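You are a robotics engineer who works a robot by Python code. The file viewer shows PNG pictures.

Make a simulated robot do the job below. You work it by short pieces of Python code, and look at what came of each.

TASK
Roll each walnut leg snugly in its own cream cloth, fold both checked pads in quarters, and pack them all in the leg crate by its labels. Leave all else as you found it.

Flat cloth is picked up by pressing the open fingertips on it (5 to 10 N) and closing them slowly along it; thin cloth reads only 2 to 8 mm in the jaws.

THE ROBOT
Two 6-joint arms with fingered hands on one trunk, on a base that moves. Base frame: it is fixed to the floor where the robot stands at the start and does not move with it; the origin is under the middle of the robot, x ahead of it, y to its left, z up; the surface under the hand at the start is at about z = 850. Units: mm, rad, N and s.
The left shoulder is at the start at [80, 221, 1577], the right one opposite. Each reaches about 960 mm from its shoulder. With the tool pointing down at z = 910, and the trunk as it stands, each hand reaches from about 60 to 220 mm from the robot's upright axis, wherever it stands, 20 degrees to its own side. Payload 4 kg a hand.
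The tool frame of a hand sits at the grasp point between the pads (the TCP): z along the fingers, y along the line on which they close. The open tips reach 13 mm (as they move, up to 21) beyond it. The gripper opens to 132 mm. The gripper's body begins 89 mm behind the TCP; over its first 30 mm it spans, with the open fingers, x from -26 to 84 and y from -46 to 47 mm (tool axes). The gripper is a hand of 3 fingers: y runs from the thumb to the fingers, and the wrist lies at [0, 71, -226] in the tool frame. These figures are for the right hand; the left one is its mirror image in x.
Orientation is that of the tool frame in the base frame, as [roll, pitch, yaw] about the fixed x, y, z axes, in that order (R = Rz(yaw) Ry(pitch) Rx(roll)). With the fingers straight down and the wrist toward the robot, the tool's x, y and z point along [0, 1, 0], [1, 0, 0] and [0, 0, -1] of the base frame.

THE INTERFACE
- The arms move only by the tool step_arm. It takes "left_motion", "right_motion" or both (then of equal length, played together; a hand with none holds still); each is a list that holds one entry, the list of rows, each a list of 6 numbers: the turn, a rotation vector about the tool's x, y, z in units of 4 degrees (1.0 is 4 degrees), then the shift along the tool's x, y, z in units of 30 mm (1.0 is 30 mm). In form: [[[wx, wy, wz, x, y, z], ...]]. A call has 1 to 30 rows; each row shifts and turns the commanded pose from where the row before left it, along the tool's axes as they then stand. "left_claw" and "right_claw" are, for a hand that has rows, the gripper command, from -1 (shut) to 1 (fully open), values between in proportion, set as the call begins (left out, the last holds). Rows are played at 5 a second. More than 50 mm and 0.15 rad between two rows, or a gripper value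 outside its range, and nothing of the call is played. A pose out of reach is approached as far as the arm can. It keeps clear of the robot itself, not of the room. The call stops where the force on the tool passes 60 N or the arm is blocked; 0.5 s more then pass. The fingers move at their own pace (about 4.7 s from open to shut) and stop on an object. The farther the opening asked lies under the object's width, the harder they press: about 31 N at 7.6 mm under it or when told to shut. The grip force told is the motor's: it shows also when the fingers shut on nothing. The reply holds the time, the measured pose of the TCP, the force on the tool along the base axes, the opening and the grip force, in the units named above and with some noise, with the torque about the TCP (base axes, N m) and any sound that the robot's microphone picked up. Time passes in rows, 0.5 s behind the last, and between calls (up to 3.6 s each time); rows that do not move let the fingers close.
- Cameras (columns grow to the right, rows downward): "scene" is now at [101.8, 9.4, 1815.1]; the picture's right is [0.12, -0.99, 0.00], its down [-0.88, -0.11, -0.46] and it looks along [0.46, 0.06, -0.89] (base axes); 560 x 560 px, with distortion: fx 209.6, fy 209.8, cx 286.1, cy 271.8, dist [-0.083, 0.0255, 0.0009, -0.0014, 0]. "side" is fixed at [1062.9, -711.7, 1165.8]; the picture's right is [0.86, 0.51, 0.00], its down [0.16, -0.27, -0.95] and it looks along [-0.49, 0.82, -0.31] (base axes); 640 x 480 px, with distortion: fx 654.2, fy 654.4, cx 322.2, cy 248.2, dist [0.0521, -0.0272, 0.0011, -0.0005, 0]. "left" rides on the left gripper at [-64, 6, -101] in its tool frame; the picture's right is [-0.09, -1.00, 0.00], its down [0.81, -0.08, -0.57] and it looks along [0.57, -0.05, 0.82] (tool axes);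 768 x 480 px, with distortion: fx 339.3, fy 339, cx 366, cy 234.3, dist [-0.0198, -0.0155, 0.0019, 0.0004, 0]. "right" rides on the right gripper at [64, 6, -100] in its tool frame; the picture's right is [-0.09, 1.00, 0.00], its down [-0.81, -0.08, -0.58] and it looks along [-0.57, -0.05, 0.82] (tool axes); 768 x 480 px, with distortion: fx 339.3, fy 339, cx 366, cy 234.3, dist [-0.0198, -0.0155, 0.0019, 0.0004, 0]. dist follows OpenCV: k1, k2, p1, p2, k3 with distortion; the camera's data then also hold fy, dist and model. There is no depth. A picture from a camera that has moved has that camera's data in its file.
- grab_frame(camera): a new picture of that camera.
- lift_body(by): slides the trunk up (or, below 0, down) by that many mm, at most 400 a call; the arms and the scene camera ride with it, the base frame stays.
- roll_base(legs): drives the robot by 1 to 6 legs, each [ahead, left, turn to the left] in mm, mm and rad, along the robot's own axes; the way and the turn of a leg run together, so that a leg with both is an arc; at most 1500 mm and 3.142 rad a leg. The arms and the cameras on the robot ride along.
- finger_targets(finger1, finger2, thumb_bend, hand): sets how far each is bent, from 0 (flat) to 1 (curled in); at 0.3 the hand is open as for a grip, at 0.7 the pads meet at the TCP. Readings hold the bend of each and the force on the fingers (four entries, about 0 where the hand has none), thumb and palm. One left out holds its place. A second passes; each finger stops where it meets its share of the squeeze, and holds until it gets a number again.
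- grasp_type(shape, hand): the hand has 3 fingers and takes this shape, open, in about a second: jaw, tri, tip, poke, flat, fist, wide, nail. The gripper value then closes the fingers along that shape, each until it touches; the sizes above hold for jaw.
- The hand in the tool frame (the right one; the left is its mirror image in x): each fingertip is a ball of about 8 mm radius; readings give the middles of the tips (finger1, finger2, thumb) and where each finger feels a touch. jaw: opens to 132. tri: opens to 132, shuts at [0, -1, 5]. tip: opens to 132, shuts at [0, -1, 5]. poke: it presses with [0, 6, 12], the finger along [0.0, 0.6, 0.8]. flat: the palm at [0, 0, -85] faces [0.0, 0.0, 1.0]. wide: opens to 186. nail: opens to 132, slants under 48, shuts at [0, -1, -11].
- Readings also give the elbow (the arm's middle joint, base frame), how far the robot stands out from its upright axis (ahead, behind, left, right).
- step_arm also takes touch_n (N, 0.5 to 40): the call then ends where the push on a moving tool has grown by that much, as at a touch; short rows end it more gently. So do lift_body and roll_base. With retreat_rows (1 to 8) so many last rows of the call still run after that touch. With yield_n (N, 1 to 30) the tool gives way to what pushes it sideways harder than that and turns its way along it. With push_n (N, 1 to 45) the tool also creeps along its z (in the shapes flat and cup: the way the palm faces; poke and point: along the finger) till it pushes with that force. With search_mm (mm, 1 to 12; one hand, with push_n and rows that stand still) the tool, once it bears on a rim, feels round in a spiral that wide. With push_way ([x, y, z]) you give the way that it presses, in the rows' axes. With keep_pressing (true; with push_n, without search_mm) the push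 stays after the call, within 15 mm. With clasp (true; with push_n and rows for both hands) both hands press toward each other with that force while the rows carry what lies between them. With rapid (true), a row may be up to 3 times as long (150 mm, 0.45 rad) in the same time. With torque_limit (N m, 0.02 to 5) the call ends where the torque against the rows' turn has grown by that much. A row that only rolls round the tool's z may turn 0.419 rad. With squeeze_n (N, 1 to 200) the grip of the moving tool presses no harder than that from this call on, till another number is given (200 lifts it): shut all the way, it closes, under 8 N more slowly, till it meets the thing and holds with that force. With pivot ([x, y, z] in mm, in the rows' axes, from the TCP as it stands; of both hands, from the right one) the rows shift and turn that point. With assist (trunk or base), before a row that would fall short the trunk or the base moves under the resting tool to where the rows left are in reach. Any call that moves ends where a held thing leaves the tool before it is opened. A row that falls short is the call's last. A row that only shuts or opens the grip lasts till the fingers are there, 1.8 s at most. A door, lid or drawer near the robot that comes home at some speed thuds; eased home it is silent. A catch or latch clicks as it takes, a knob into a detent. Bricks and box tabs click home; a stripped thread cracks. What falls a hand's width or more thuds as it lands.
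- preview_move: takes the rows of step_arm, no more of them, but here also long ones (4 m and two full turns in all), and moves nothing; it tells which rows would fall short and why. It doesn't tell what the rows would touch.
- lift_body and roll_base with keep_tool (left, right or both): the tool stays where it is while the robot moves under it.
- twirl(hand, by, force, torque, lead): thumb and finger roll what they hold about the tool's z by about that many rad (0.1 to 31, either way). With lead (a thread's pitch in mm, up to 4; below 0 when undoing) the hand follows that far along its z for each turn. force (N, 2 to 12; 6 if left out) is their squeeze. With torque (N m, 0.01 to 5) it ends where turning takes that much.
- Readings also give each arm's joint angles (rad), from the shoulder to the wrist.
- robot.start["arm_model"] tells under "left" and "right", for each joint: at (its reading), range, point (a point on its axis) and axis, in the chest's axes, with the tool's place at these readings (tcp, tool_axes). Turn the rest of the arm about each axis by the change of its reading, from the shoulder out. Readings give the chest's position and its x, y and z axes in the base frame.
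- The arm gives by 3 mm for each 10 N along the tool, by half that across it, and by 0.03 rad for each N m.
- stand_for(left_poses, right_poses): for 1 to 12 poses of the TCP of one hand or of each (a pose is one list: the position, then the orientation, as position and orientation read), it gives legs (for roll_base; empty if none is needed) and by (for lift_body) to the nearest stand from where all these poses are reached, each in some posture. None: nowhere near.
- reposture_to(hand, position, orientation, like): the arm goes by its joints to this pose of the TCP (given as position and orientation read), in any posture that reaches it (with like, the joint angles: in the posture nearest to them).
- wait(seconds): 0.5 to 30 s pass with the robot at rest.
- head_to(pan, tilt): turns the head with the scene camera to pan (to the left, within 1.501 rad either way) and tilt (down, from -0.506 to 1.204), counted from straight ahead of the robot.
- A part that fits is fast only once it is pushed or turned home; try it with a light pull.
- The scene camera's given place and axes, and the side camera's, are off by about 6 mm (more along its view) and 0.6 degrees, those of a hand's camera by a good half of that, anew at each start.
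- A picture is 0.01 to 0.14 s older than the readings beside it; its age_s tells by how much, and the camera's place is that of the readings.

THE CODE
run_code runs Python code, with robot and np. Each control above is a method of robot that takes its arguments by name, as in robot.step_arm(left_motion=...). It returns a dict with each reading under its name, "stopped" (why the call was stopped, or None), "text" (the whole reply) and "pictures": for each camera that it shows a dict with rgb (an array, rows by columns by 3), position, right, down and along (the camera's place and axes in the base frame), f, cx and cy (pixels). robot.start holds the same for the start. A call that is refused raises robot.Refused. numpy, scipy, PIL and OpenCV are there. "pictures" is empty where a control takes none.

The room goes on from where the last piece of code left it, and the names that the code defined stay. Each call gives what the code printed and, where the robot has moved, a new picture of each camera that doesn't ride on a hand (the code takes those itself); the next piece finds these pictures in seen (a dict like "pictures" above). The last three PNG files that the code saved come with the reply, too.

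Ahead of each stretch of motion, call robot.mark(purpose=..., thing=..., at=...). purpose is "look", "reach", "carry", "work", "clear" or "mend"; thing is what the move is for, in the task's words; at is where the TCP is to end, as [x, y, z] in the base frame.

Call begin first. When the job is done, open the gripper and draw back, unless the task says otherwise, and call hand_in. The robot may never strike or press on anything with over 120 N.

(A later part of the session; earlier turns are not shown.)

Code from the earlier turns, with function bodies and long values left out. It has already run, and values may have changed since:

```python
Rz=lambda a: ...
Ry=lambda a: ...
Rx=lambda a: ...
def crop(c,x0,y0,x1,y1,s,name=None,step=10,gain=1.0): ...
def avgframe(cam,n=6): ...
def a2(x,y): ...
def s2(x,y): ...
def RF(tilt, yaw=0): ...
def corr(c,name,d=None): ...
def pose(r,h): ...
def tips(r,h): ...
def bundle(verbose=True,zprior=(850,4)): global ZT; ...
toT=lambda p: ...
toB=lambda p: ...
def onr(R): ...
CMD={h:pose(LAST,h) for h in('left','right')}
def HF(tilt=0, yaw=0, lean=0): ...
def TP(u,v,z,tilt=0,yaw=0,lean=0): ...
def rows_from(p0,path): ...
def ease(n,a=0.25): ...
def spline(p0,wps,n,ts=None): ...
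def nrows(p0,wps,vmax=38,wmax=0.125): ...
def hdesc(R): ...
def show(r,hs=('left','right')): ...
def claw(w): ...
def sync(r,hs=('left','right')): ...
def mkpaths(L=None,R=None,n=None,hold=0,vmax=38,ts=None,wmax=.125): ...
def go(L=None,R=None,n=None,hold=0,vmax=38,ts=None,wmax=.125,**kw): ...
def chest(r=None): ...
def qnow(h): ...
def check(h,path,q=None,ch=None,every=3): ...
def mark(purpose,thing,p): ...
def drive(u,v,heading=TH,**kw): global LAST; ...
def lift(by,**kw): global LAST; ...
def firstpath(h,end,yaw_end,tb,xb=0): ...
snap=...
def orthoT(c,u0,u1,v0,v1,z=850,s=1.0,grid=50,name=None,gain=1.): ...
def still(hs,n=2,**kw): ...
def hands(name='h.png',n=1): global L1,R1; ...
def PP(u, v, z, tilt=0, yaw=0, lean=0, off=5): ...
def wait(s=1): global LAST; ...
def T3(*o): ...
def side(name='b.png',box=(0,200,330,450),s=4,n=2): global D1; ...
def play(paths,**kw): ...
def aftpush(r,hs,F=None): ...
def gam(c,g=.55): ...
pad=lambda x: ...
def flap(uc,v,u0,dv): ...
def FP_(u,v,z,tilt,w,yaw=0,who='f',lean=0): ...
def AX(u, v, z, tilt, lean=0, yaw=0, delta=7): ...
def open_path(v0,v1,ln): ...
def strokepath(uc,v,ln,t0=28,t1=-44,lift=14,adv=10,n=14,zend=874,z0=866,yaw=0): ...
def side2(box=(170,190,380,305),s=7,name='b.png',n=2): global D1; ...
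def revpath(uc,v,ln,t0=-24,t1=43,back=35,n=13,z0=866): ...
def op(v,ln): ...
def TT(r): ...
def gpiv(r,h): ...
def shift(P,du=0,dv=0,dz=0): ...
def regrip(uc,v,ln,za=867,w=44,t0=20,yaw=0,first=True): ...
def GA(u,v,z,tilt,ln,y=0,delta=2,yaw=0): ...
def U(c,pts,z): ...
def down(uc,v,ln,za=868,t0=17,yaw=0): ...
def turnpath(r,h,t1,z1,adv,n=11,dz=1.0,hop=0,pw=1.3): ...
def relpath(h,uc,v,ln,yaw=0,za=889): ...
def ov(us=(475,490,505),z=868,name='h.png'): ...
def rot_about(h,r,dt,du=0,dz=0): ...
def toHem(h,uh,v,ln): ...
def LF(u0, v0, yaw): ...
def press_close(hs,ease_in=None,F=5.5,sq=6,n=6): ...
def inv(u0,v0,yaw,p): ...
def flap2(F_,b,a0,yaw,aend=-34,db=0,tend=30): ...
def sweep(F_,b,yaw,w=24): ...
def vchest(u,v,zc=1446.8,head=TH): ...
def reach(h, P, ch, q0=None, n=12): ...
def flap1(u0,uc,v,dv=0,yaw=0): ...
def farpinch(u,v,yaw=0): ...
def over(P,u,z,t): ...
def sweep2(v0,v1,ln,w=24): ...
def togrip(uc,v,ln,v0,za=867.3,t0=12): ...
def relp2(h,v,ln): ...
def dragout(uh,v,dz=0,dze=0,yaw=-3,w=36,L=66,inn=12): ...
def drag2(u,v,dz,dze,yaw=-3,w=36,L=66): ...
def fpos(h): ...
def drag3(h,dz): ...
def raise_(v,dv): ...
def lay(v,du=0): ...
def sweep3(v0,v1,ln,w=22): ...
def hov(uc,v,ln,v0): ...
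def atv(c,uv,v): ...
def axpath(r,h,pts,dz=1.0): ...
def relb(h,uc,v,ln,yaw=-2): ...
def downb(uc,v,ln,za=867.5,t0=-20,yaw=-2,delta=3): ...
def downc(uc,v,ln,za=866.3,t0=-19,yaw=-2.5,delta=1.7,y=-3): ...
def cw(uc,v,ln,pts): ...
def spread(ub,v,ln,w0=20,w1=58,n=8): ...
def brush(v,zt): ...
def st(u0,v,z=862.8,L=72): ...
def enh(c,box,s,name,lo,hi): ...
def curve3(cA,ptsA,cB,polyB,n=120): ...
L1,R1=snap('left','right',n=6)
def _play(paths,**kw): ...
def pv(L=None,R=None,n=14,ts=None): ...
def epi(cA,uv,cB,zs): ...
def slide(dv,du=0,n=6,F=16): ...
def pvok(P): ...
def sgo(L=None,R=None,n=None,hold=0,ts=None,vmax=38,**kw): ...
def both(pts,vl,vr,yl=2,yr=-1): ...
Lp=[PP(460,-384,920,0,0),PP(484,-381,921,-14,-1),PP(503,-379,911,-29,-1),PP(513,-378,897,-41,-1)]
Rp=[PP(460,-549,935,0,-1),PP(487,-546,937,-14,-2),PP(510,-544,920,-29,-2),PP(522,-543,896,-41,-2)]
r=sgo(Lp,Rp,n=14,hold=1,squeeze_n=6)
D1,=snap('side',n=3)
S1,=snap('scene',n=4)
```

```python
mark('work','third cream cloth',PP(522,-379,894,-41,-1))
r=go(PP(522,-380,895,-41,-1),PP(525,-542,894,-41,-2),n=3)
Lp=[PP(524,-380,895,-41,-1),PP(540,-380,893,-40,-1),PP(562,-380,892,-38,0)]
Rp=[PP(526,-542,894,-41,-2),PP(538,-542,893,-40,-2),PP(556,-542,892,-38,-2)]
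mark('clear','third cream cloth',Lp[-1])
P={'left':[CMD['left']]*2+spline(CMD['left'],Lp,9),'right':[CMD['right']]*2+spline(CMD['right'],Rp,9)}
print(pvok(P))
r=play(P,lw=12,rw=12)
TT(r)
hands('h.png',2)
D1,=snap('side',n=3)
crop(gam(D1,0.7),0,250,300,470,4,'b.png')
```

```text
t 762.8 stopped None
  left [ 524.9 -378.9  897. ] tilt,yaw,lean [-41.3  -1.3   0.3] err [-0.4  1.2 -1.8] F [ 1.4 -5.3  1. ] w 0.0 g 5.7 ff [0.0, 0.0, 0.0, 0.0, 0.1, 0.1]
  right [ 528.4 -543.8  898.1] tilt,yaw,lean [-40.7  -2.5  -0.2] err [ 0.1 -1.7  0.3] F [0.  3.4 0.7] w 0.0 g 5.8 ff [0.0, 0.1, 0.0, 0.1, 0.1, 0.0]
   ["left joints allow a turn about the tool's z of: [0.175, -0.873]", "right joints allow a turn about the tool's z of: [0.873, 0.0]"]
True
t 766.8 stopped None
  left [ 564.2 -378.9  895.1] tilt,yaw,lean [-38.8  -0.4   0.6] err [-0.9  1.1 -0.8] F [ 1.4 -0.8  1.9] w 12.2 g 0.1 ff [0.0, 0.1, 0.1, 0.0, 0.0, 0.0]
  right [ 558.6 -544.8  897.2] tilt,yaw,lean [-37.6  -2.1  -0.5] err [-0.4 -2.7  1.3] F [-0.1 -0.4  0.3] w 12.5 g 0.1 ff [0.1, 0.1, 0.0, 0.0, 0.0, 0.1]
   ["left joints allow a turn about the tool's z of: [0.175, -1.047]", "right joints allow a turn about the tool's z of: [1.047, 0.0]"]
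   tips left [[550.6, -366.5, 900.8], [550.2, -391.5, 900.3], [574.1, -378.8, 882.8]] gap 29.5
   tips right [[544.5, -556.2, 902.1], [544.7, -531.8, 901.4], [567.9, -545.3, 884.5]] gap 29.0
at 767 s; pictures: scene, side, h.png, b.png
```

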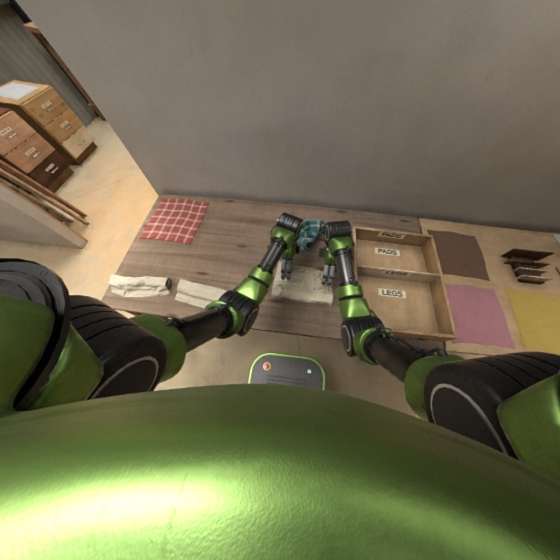

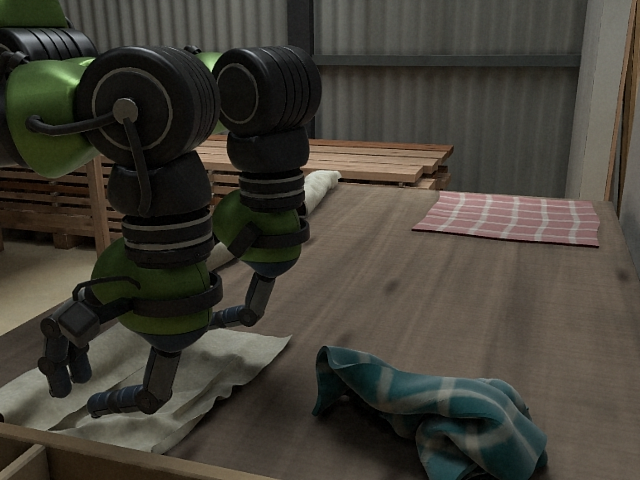

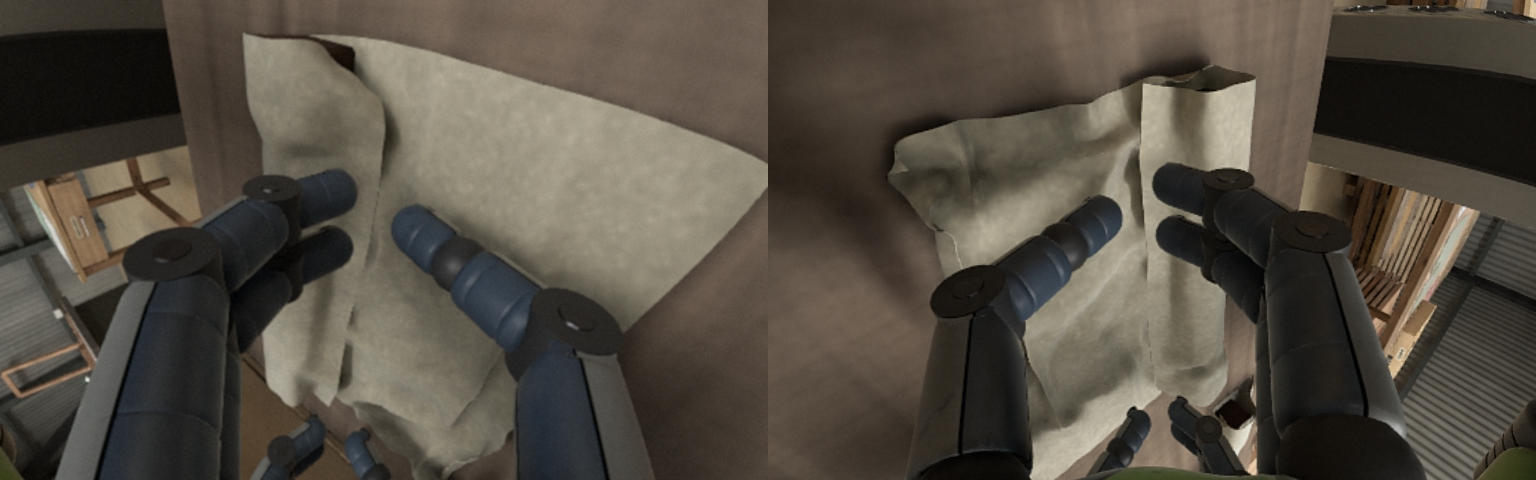

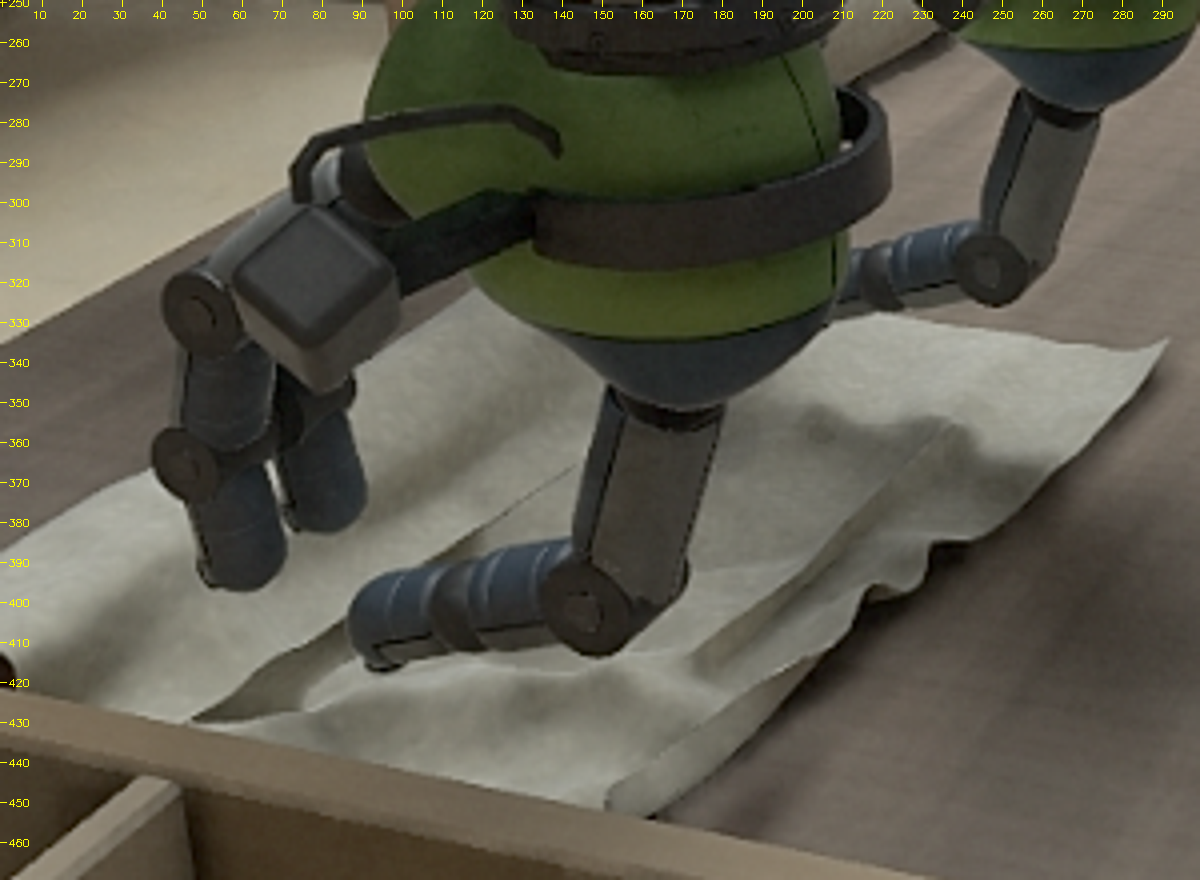

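```python
crop(gam(R1,0.65),100,50,500,330,3,'a.png')
orthoT(gam(R1,0.7),450,680,-620,-440,854,4,10,'b.png')
orthoT(gam(L1,0.7),450,690,-500,-310,854,4,10,'c.png')
print('side hem',U(D1,[(290,337),(272,361),(258,372),(247,383),(228,392),(214,400),(196,420),(180,437),(163,452)],854))
```

```text
side hem [[647.7, -331.9, 854.0], [649.6, -387.3, 854.0], [645.1, -411.6, 854.0], [643.5, -433.6, 854.0], [633.7, -453.2, 854.0], [627.8, -469.0, 854.0], [627.7, -501.6, 854.0], [627.1, -527.0, 854.0], [624.5, -548.2, 854.0]]
at 767 s; pictures: a.png, b.png, c.png
```

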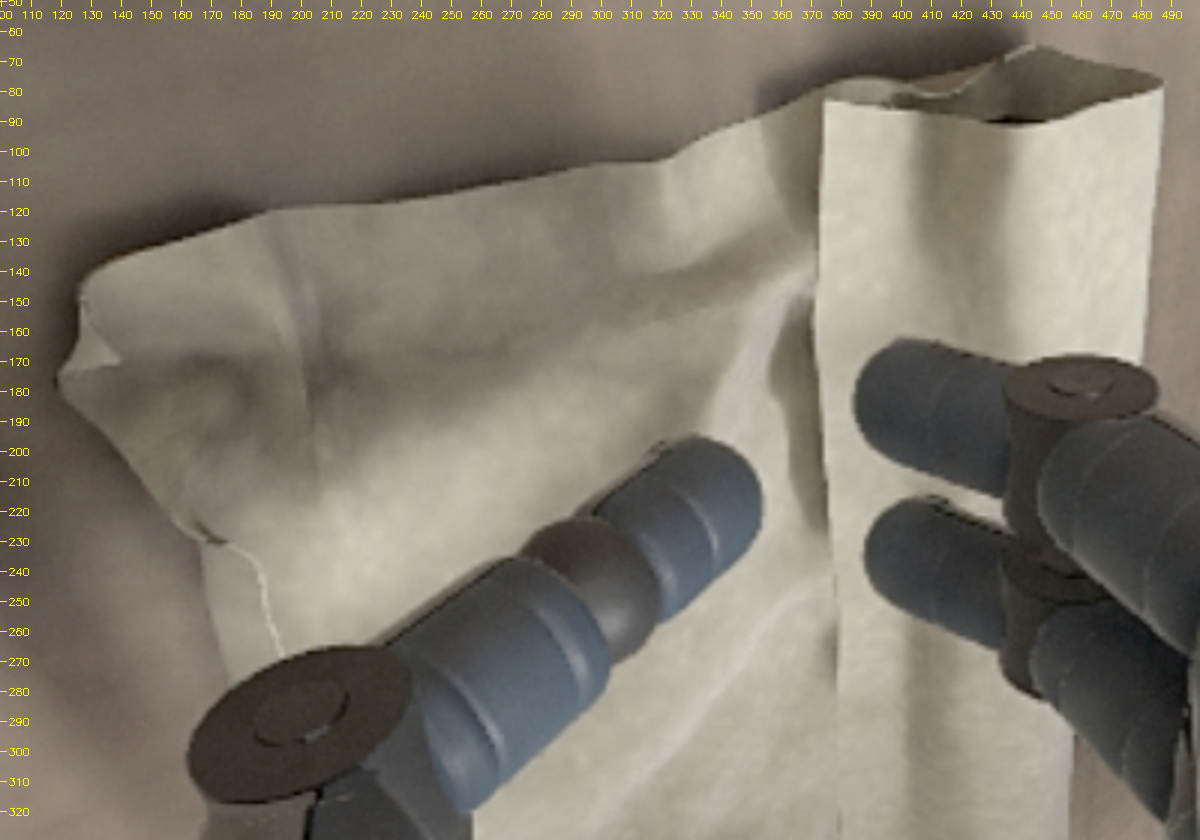

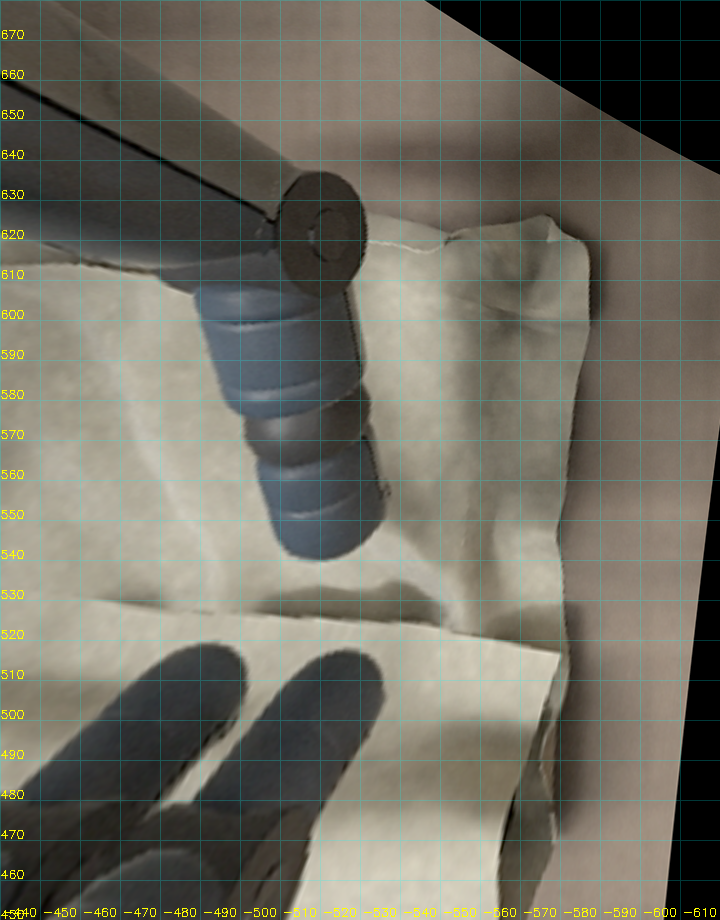

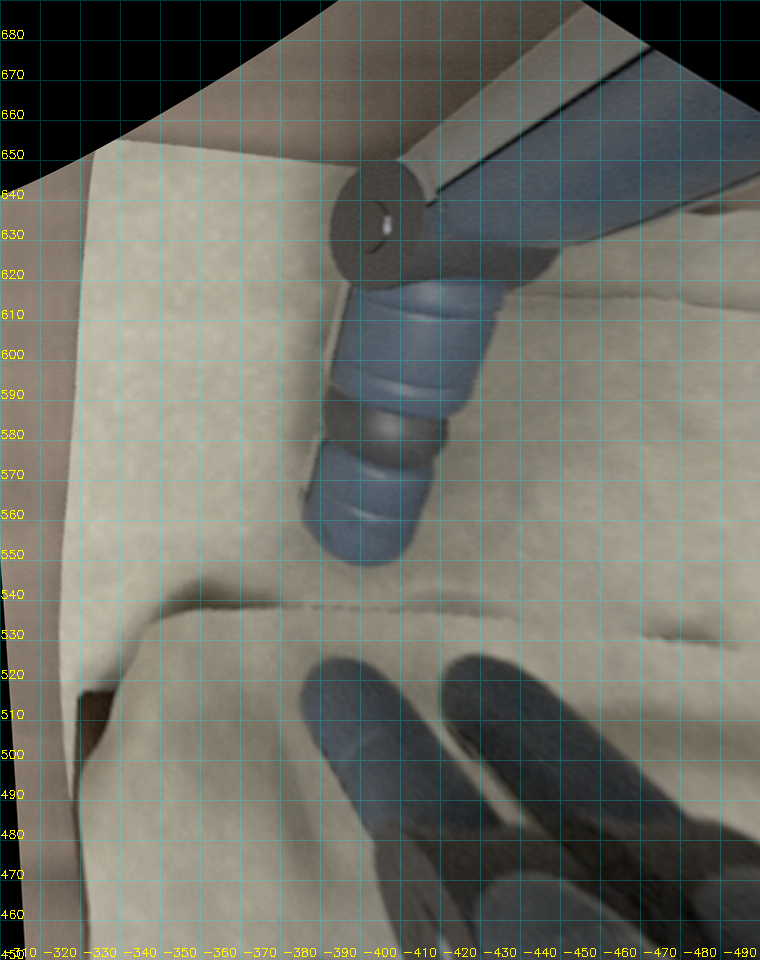

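```python
FL=farpinch(652,-368,-4); FR=farpinch(624,-556,-5)
Lp=[TP(592,-374,897,-22,-2),shift(FL,-2,0,20),shift(FL,0,0,8)]
Rp=[TP(574,-548,899,-22,-3),shift(FR,-1,0,22),shift(FR,0,0,10)]
mark('reach','third cream cloth',FL)
r=sgo(Lp,Rp,n=10,hold=1,lw=36,rw=36)
TT(r)
hands('h.png',2)
orthoT(gam(R1,0.7),500,680,-620,-440,854,4,10,'b.png')
orthoT(gam(L1,0.7),500,690,-500,-310,854,4,10,'c.png')
```

```text
t 769.5 stopped None
  left [ 618.  -366.6  871.7] tilt,yaw,lean [-0.7 -4.3  0.3] err [-0.7  1.4 -1.6] F [ 0.6 -0.4  0. ] w 35.9 g 0.1 ff [0.0, 0.0, 0.0, 0.0, 0.1, 0.0]
  right [ 590.1 -558.4  876.6] tilt,yaw,lean [ 0.4 -5.2 -0.4] err [-0.6 -2.4  1.3] F [ 0.4 -1.   1.3] w 36.1 g 0.1 ff [0.0, 0.0, 0.1, 0.0, 0.0, 0.0]
   ["left joints allow a turn about the tool's z of: [0.0, -1.745]", "right joints allow a turn about the tool's z of: [1.571, -0.175]"]
   tips left [[593.3, -352.8, 867.3], [591.5, -376.7, 868.1], [644.9, -368.5, 866.5]] gap 52.6
   tips right [[562.9, -568.1, 872.0], [565.2, -544.1, 871.4], [618.0, -560.5, 873.3]] gap 54.1
at 769 s; pictures: scene, side, h.png, b.png, c.png
```

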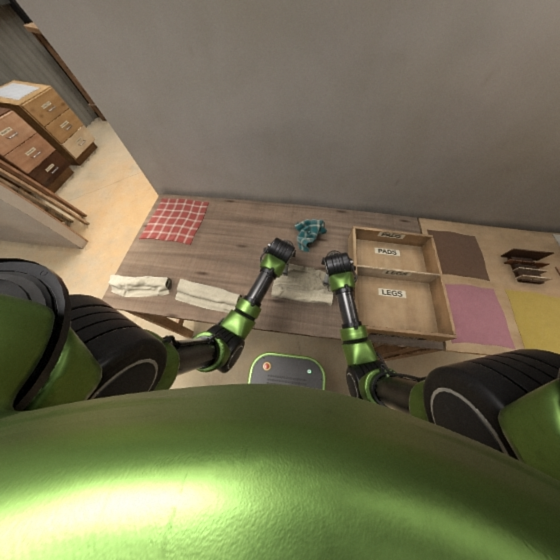

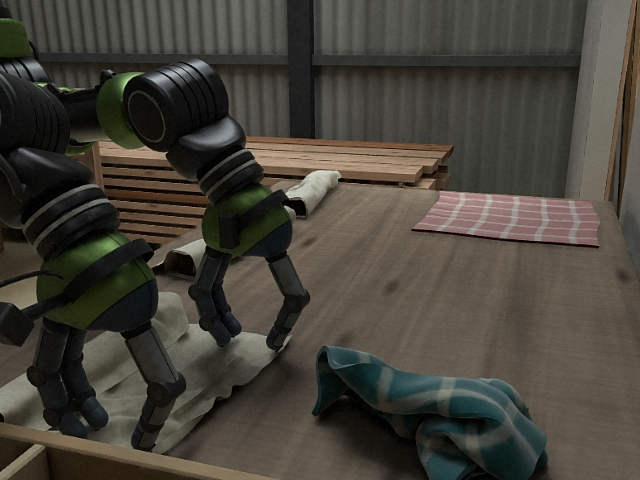

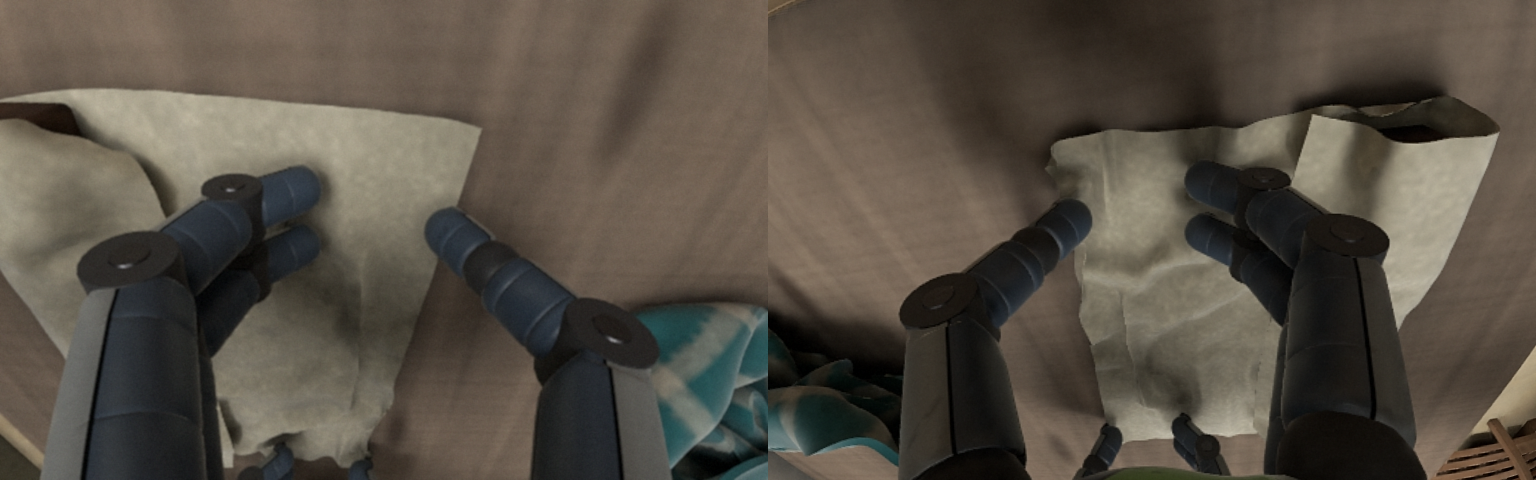

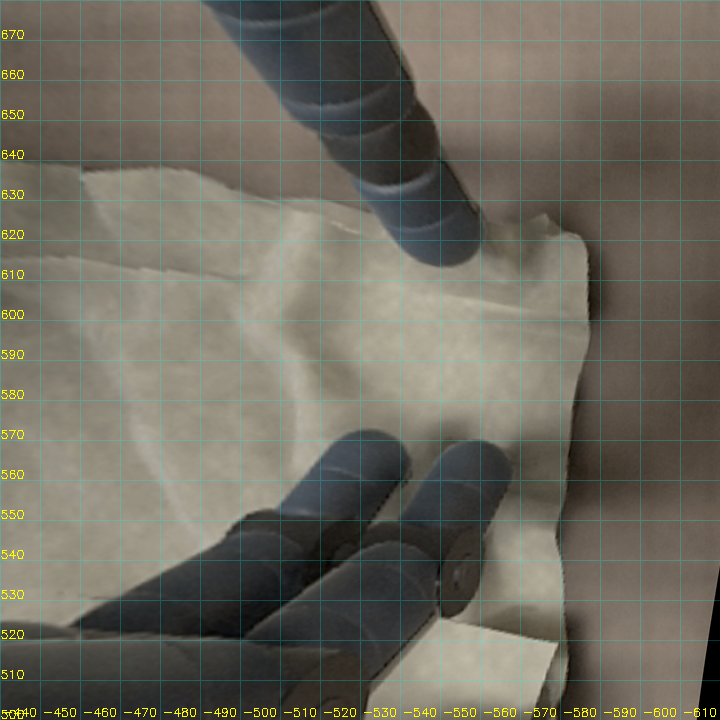

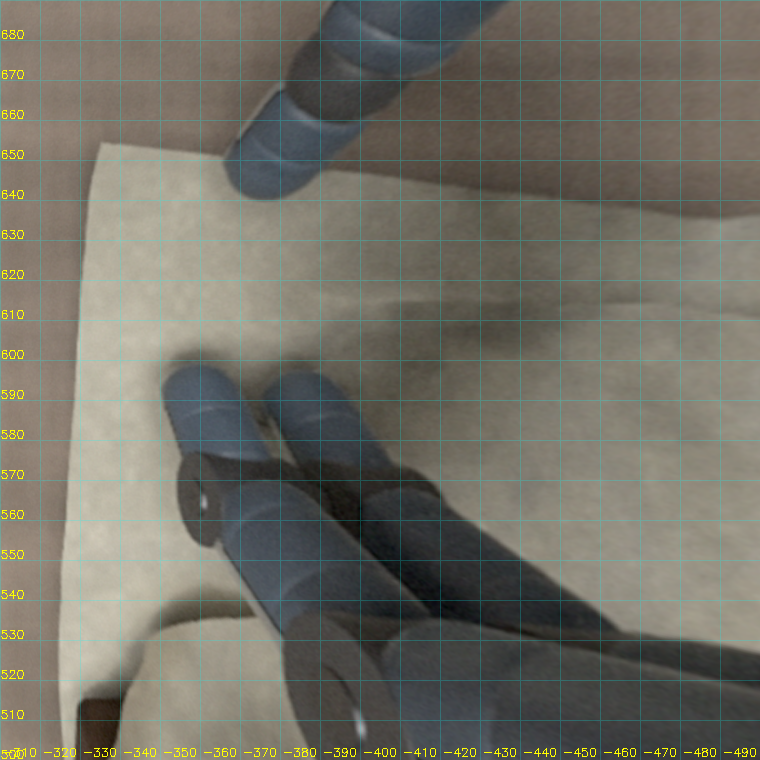

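```python
FL=shift(FL,-1,0,0); FR=shift(FR,-1,4,0)
mark('work','third cream cloth',FL)
r=go(FL,FR,n=3)
r=press_close(['left','right'],{'left':(0,-3),'right':(0,3)})
hands('h.png',2)
```

```text
t 770.4 stopped None
  left [ 617.4 -366.7  865.3] tilt,yaw,lean [-0.5 -4.3  0.3] err [-0.3  1.3  0. ] F [ 0.  -0.8  2.8] w 35.9 g 0.1 ff [0.0, 0.1, 0.0, 0.0, 0.0, 0.0]
  right [ 589.3 -554.7  866.9] tilt,yaw,lean [ 0.4 -5.2 -0.4] err [-0.4 -2.7  1.6] F [ 0.3 -0.7  1.2] w 36.1 g 0.2 ff [0.0, 0.0, 0.0, 0.0, 0.0, 0.0]
   ["left joints allow a turn about the tool's z of: [0.175, -1.745]", "right joints allow a turn about the tool's z of: [1.571, -0.175]"]
t 771.6 stopped None
  left [ 616.9 -367.   864.8] tilt,yaw,lean [-0.3 -4.2  0.3] err [-0.8  1.  -0.5] F [0.1 0.7 5.7] w 36.9 g 0.1 ff [0.0, 0.1, 0.1, 0.0, 0.0, 0.1]
  right [ 589.5 -554.7  865.2] tilt,yaw,lean [ 0.4 -5.2 -0.4] err [-0.2 -2.7 -0.1] F [-0.3 -0.6  5. ] w 36.1 g 0.0 ff [0.1, 0.0, 0.1, 0.1, 0.1, 0.1]
   ['left_mean force: [0.15, 0.35, 4.67]', 'right_mean force: [0.27, -0.67, 3.17]', "left joints allow a turn about the tool's z of: [0.175, -1.745]", "right joints allow a turn about the tool's z of: [1.571, -0.175]"]
t 774.8 stopped None
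  left [ 616.8 -369.   865.4] tilt,yaw,lean [-0.5 -4.3  0.3] err [-0.1  1.   2.2] F [0.7 1.  5.6] w 0.0 g 6.1 ff [0.1, 0.0, 0.0, 0.0, 0.0, 0.1]
  right [ 589.3 -552.1  866.1] tilt,yaw,lean [ 0.5 -5.2 -0.4] err [-0.2 -0.4  2.5] F [ 0.3 -2.2  6.3] w 0.0 g 5.7 ff [0.0, 0.0, 0.1, 0.0, 0.0, 0.0]
   ["left joints allow a turn about the tool's z of: [0.175, -1.745]", "right joints allow a turn about the tool's z of: [1.571, -0.175]"]
   tips left [[613.1, -357.2, 859.7], [611.3, -380.4, 859.5], [623.9, -369.8, 860.5]] gap 11.7
   tips right [[583.8, -564.0, 860.2], [584.6, -539.6, 860.1], [596.2, -552.8, 861.6]] gap 12.1
at 775 s; pictures: scene, side, h.png
```

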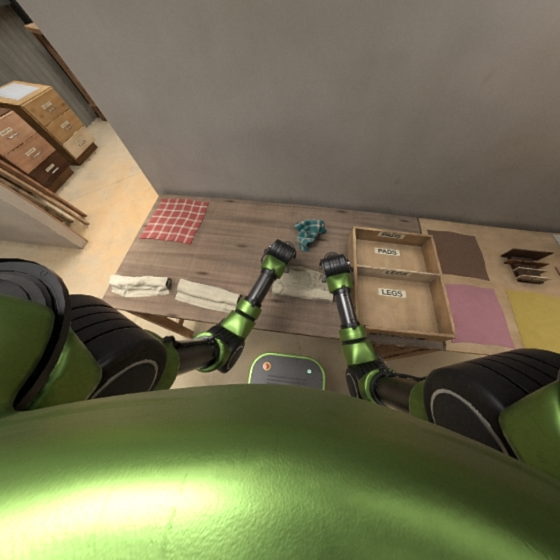

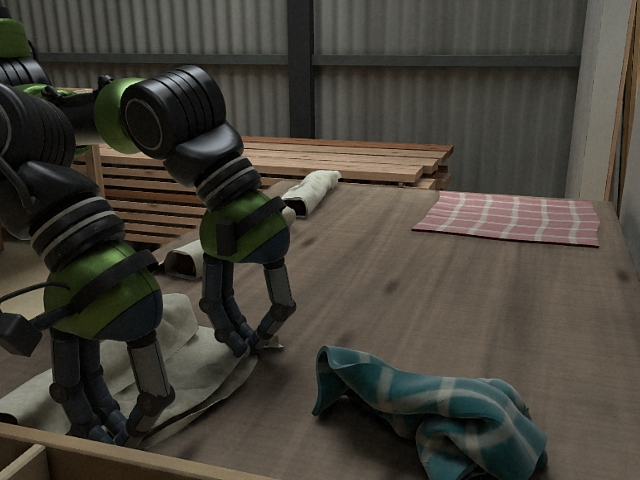

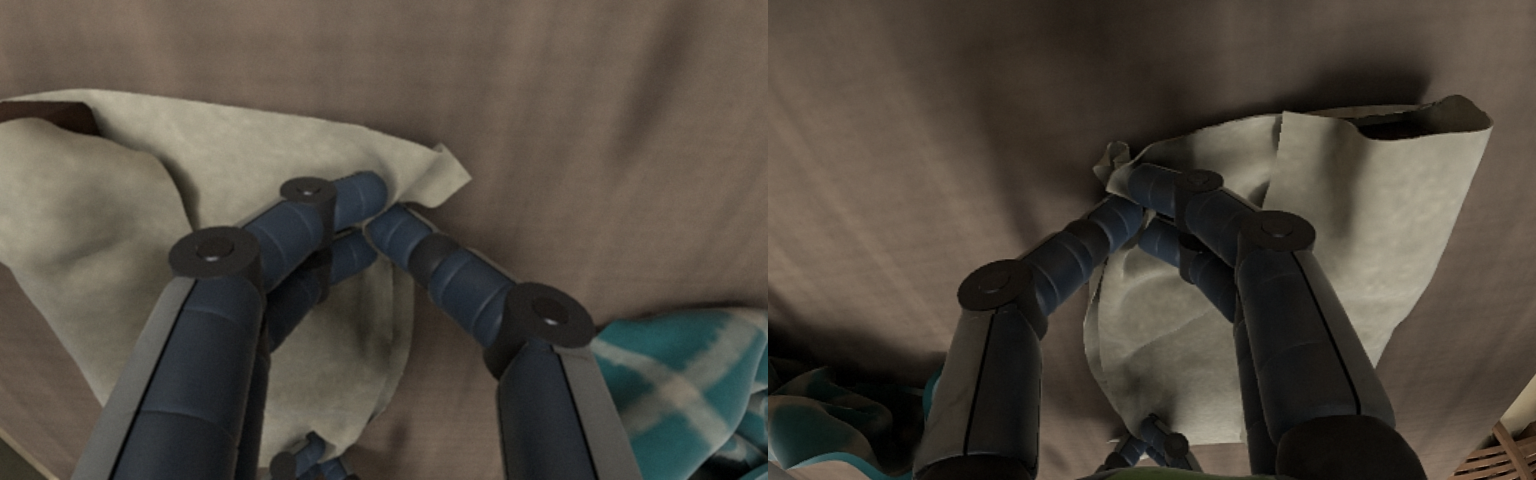

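```python
crop(gam(L1,0.65),0,70,240,240,4.5,'a.png')
crop(gam(R1,0.65),480,70,768,240,4,'b.png')
S1,=snap('scene',n=4)
orthoT(S1,400,670,-640,-300,870,3,20,'c.png')
print('far bottom edge',U(L1,[(86,103),(99,135)],852))
print('R near fold',U(R1,[(1492-768,126)],886),U(R1,[(1283-768,112)],858))
```

```text
far bottom edge [[524.4, -330.7, 852.0], [524.6, -341.3, 852.0]]
R near fold [[487.7, -577.2, 886.0]] [[534.7, -580.3, 858.0]]
at 775 s; pictures: a.png, b.png, c.png
```

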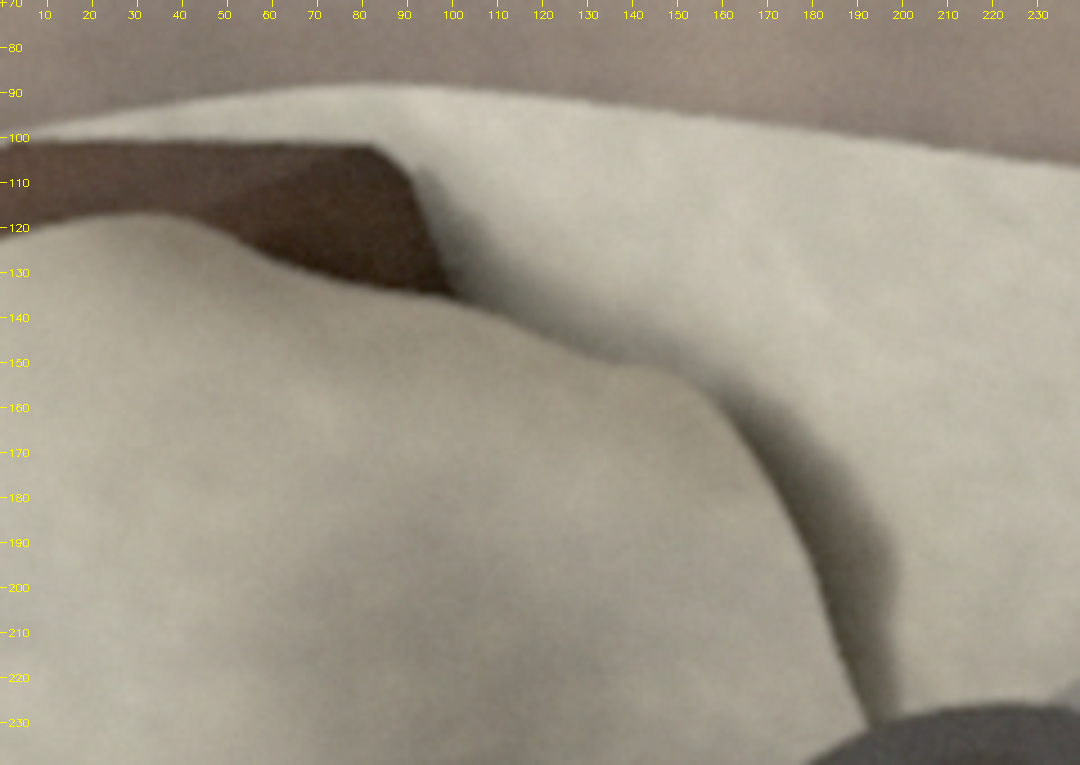

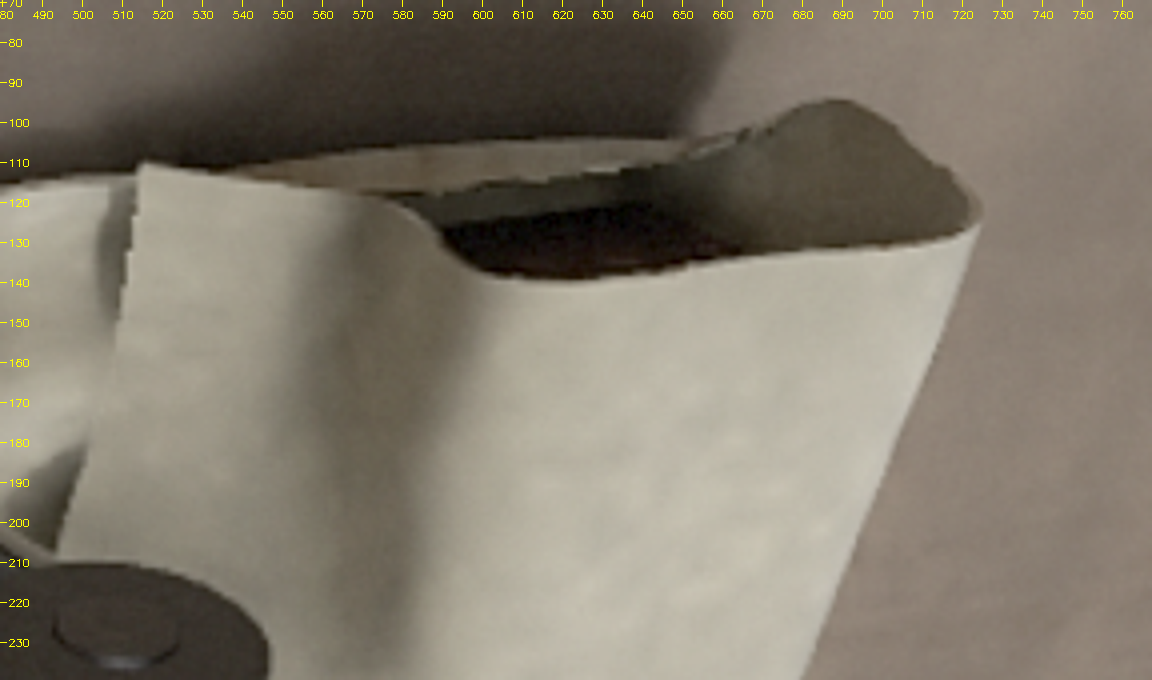

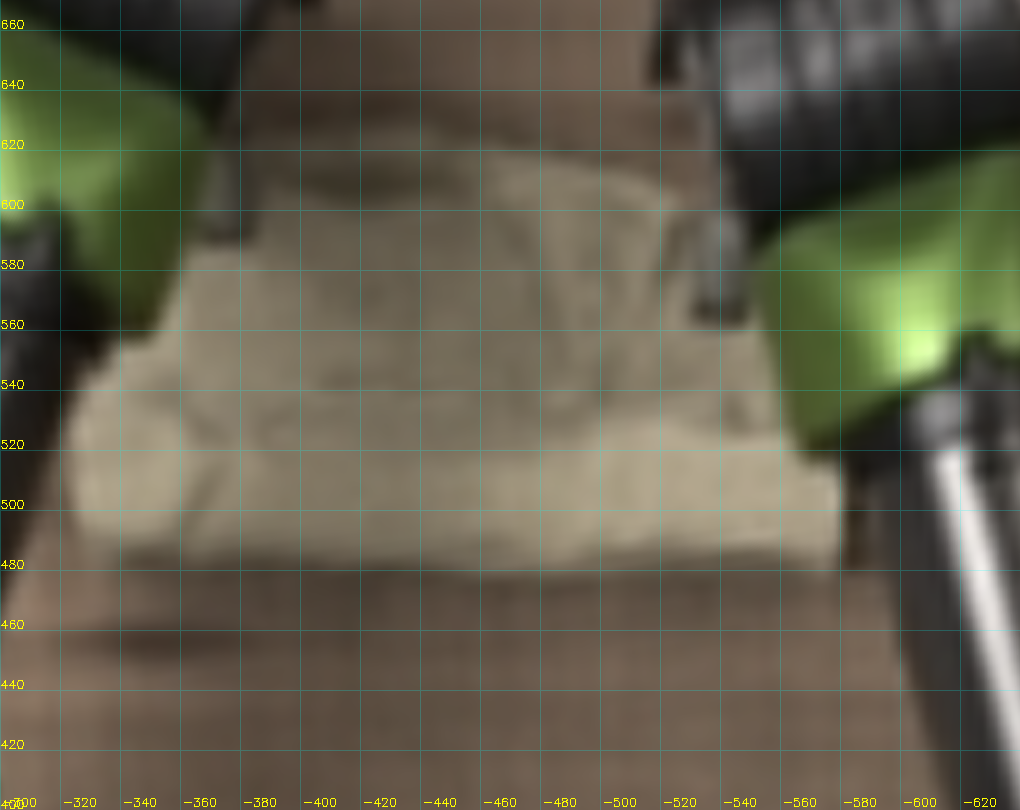

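```python
Lp=[PP(613,-369,872,0,-4),PP(598,-368,895,1,-3),PP(570,-367,925,2,-2),PP(541,-366,944,3,-1),PP(529,-366,954,4,-1)]
Rp=[PP(588,-551,872,0,-5),PP(577,-550,890,1,-4),PP(552,-550,915,2,-3),PP(531,-549,933,3,-2),PP(523,-549,950,4,-2)]
mark('work','third cream cloth',Lp[-1])
r=sgo(Lp,Rp,n=13,hold=1)
TT(r)
hands('h.png',2)
D1,=snap('side',n=3)
crop(gam(D1,0.7),0,200,300,470,3.6,'b.png')
```

```text
t 777.9 stopped None
  left [ 528.8 -366.6  959.4] tilt,yaw,lean [ 3.1 -1.2  0.5] err [ 0.2 -0.6  0.4] F [ 0.2 -0.2 -0.3] w 0.0 g 6.1 ff [0.0, 0.1, 0.0, 0.0, 0.0, 0.0]
  right [ 522.  -548.1  954. ] tilt,yaw,lean [ 4.1 -2.2 -0.4] err [-0.6  0.9 -1. ] F [ 0.6 -1.3  0.1] w 0.0 g 5.5 ff [0.1, 0.0, 0.0, 0.0, 0.0, 0.0]
   ["left joints allow a turn about the tool's z of: [0.175, -1.222]", "right joints allow a turn about the tool's z of: [1.222, -0.175]"]
   tips left [[524.9, -355.0, 953.5], [524.4, -378.3, 953.2], [536.3, -367.0, 955.0]] gap 11.7
   tips right [[517.6, -560.3, 947.9], [517.0, -535.9, 947.6], [529.7, -548.4, 950.3]] gap 12.6
at 778 s; pictures: scene, side, h.png, b.png
```

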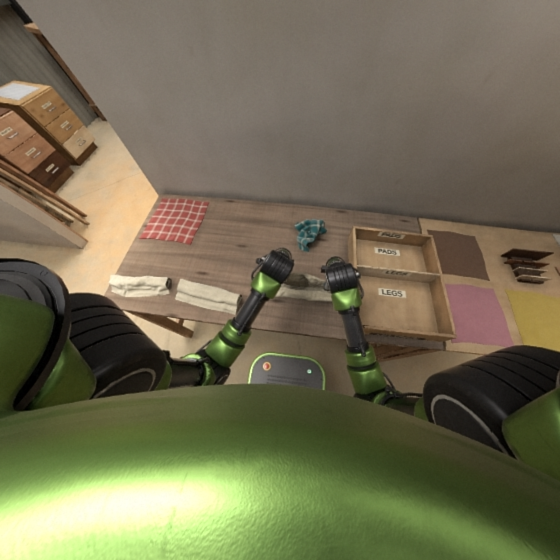

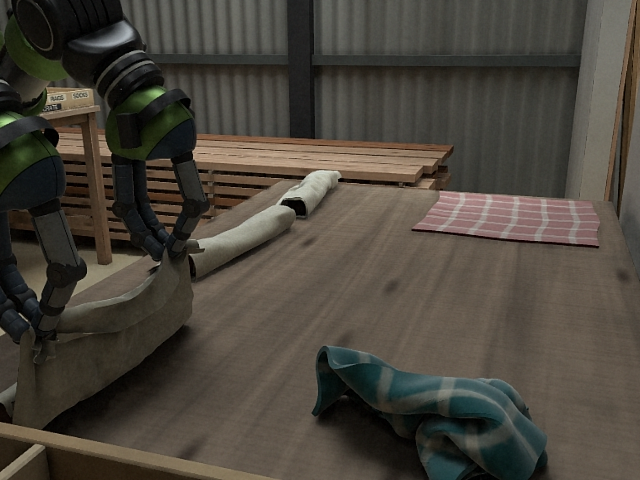

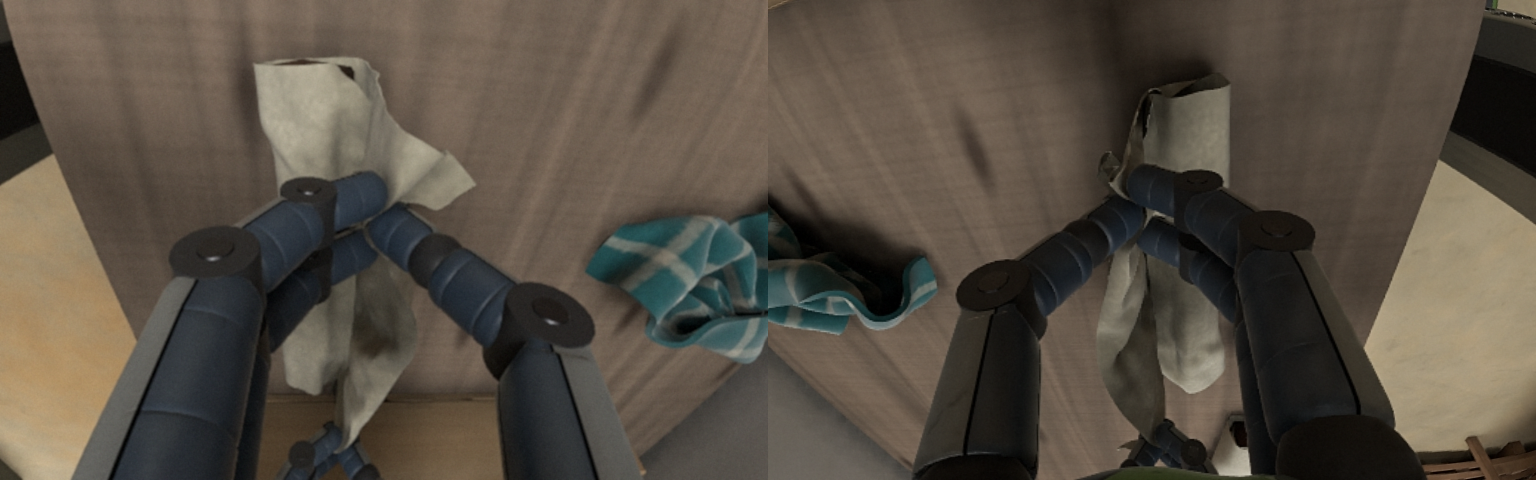

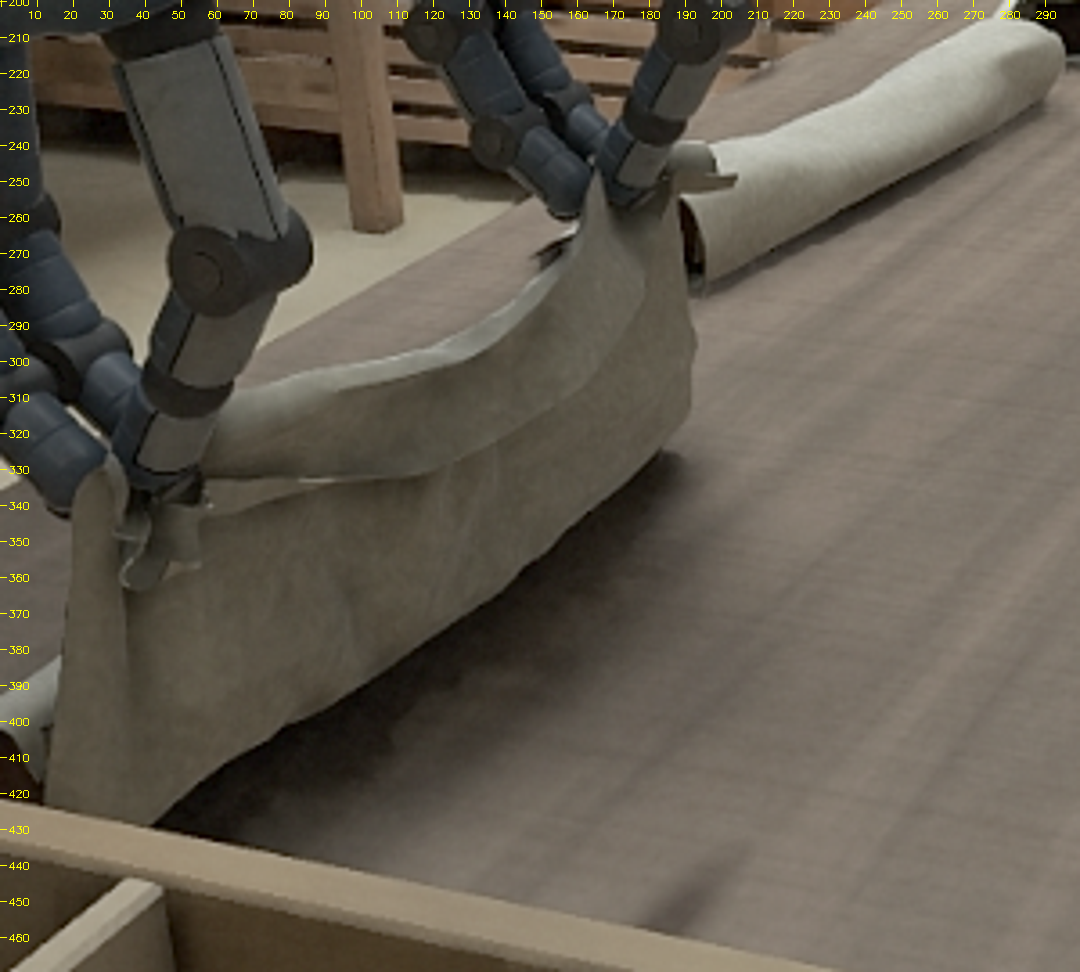

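```python
crop(gam(L1,0.65),230,40,430,200,5.5,'a.png')
crop(gam(R1,0.6),320,50,490,190,6.5,'b.png')
print(U(L1,[(255,64),(352,66),(378,72)],885),U(R1,[(1230-768,84),(1152-768,92)],885))
```

```text
[[478.3, -327.5, 885.0], [521.9, -325.6, 885.0], [534.0, -327.3, 885.0]] [[478.2, -577.8, 885.0], [515.9, -578.3, 885.0]]
at 778 s; pictures: a.png, b.png
```

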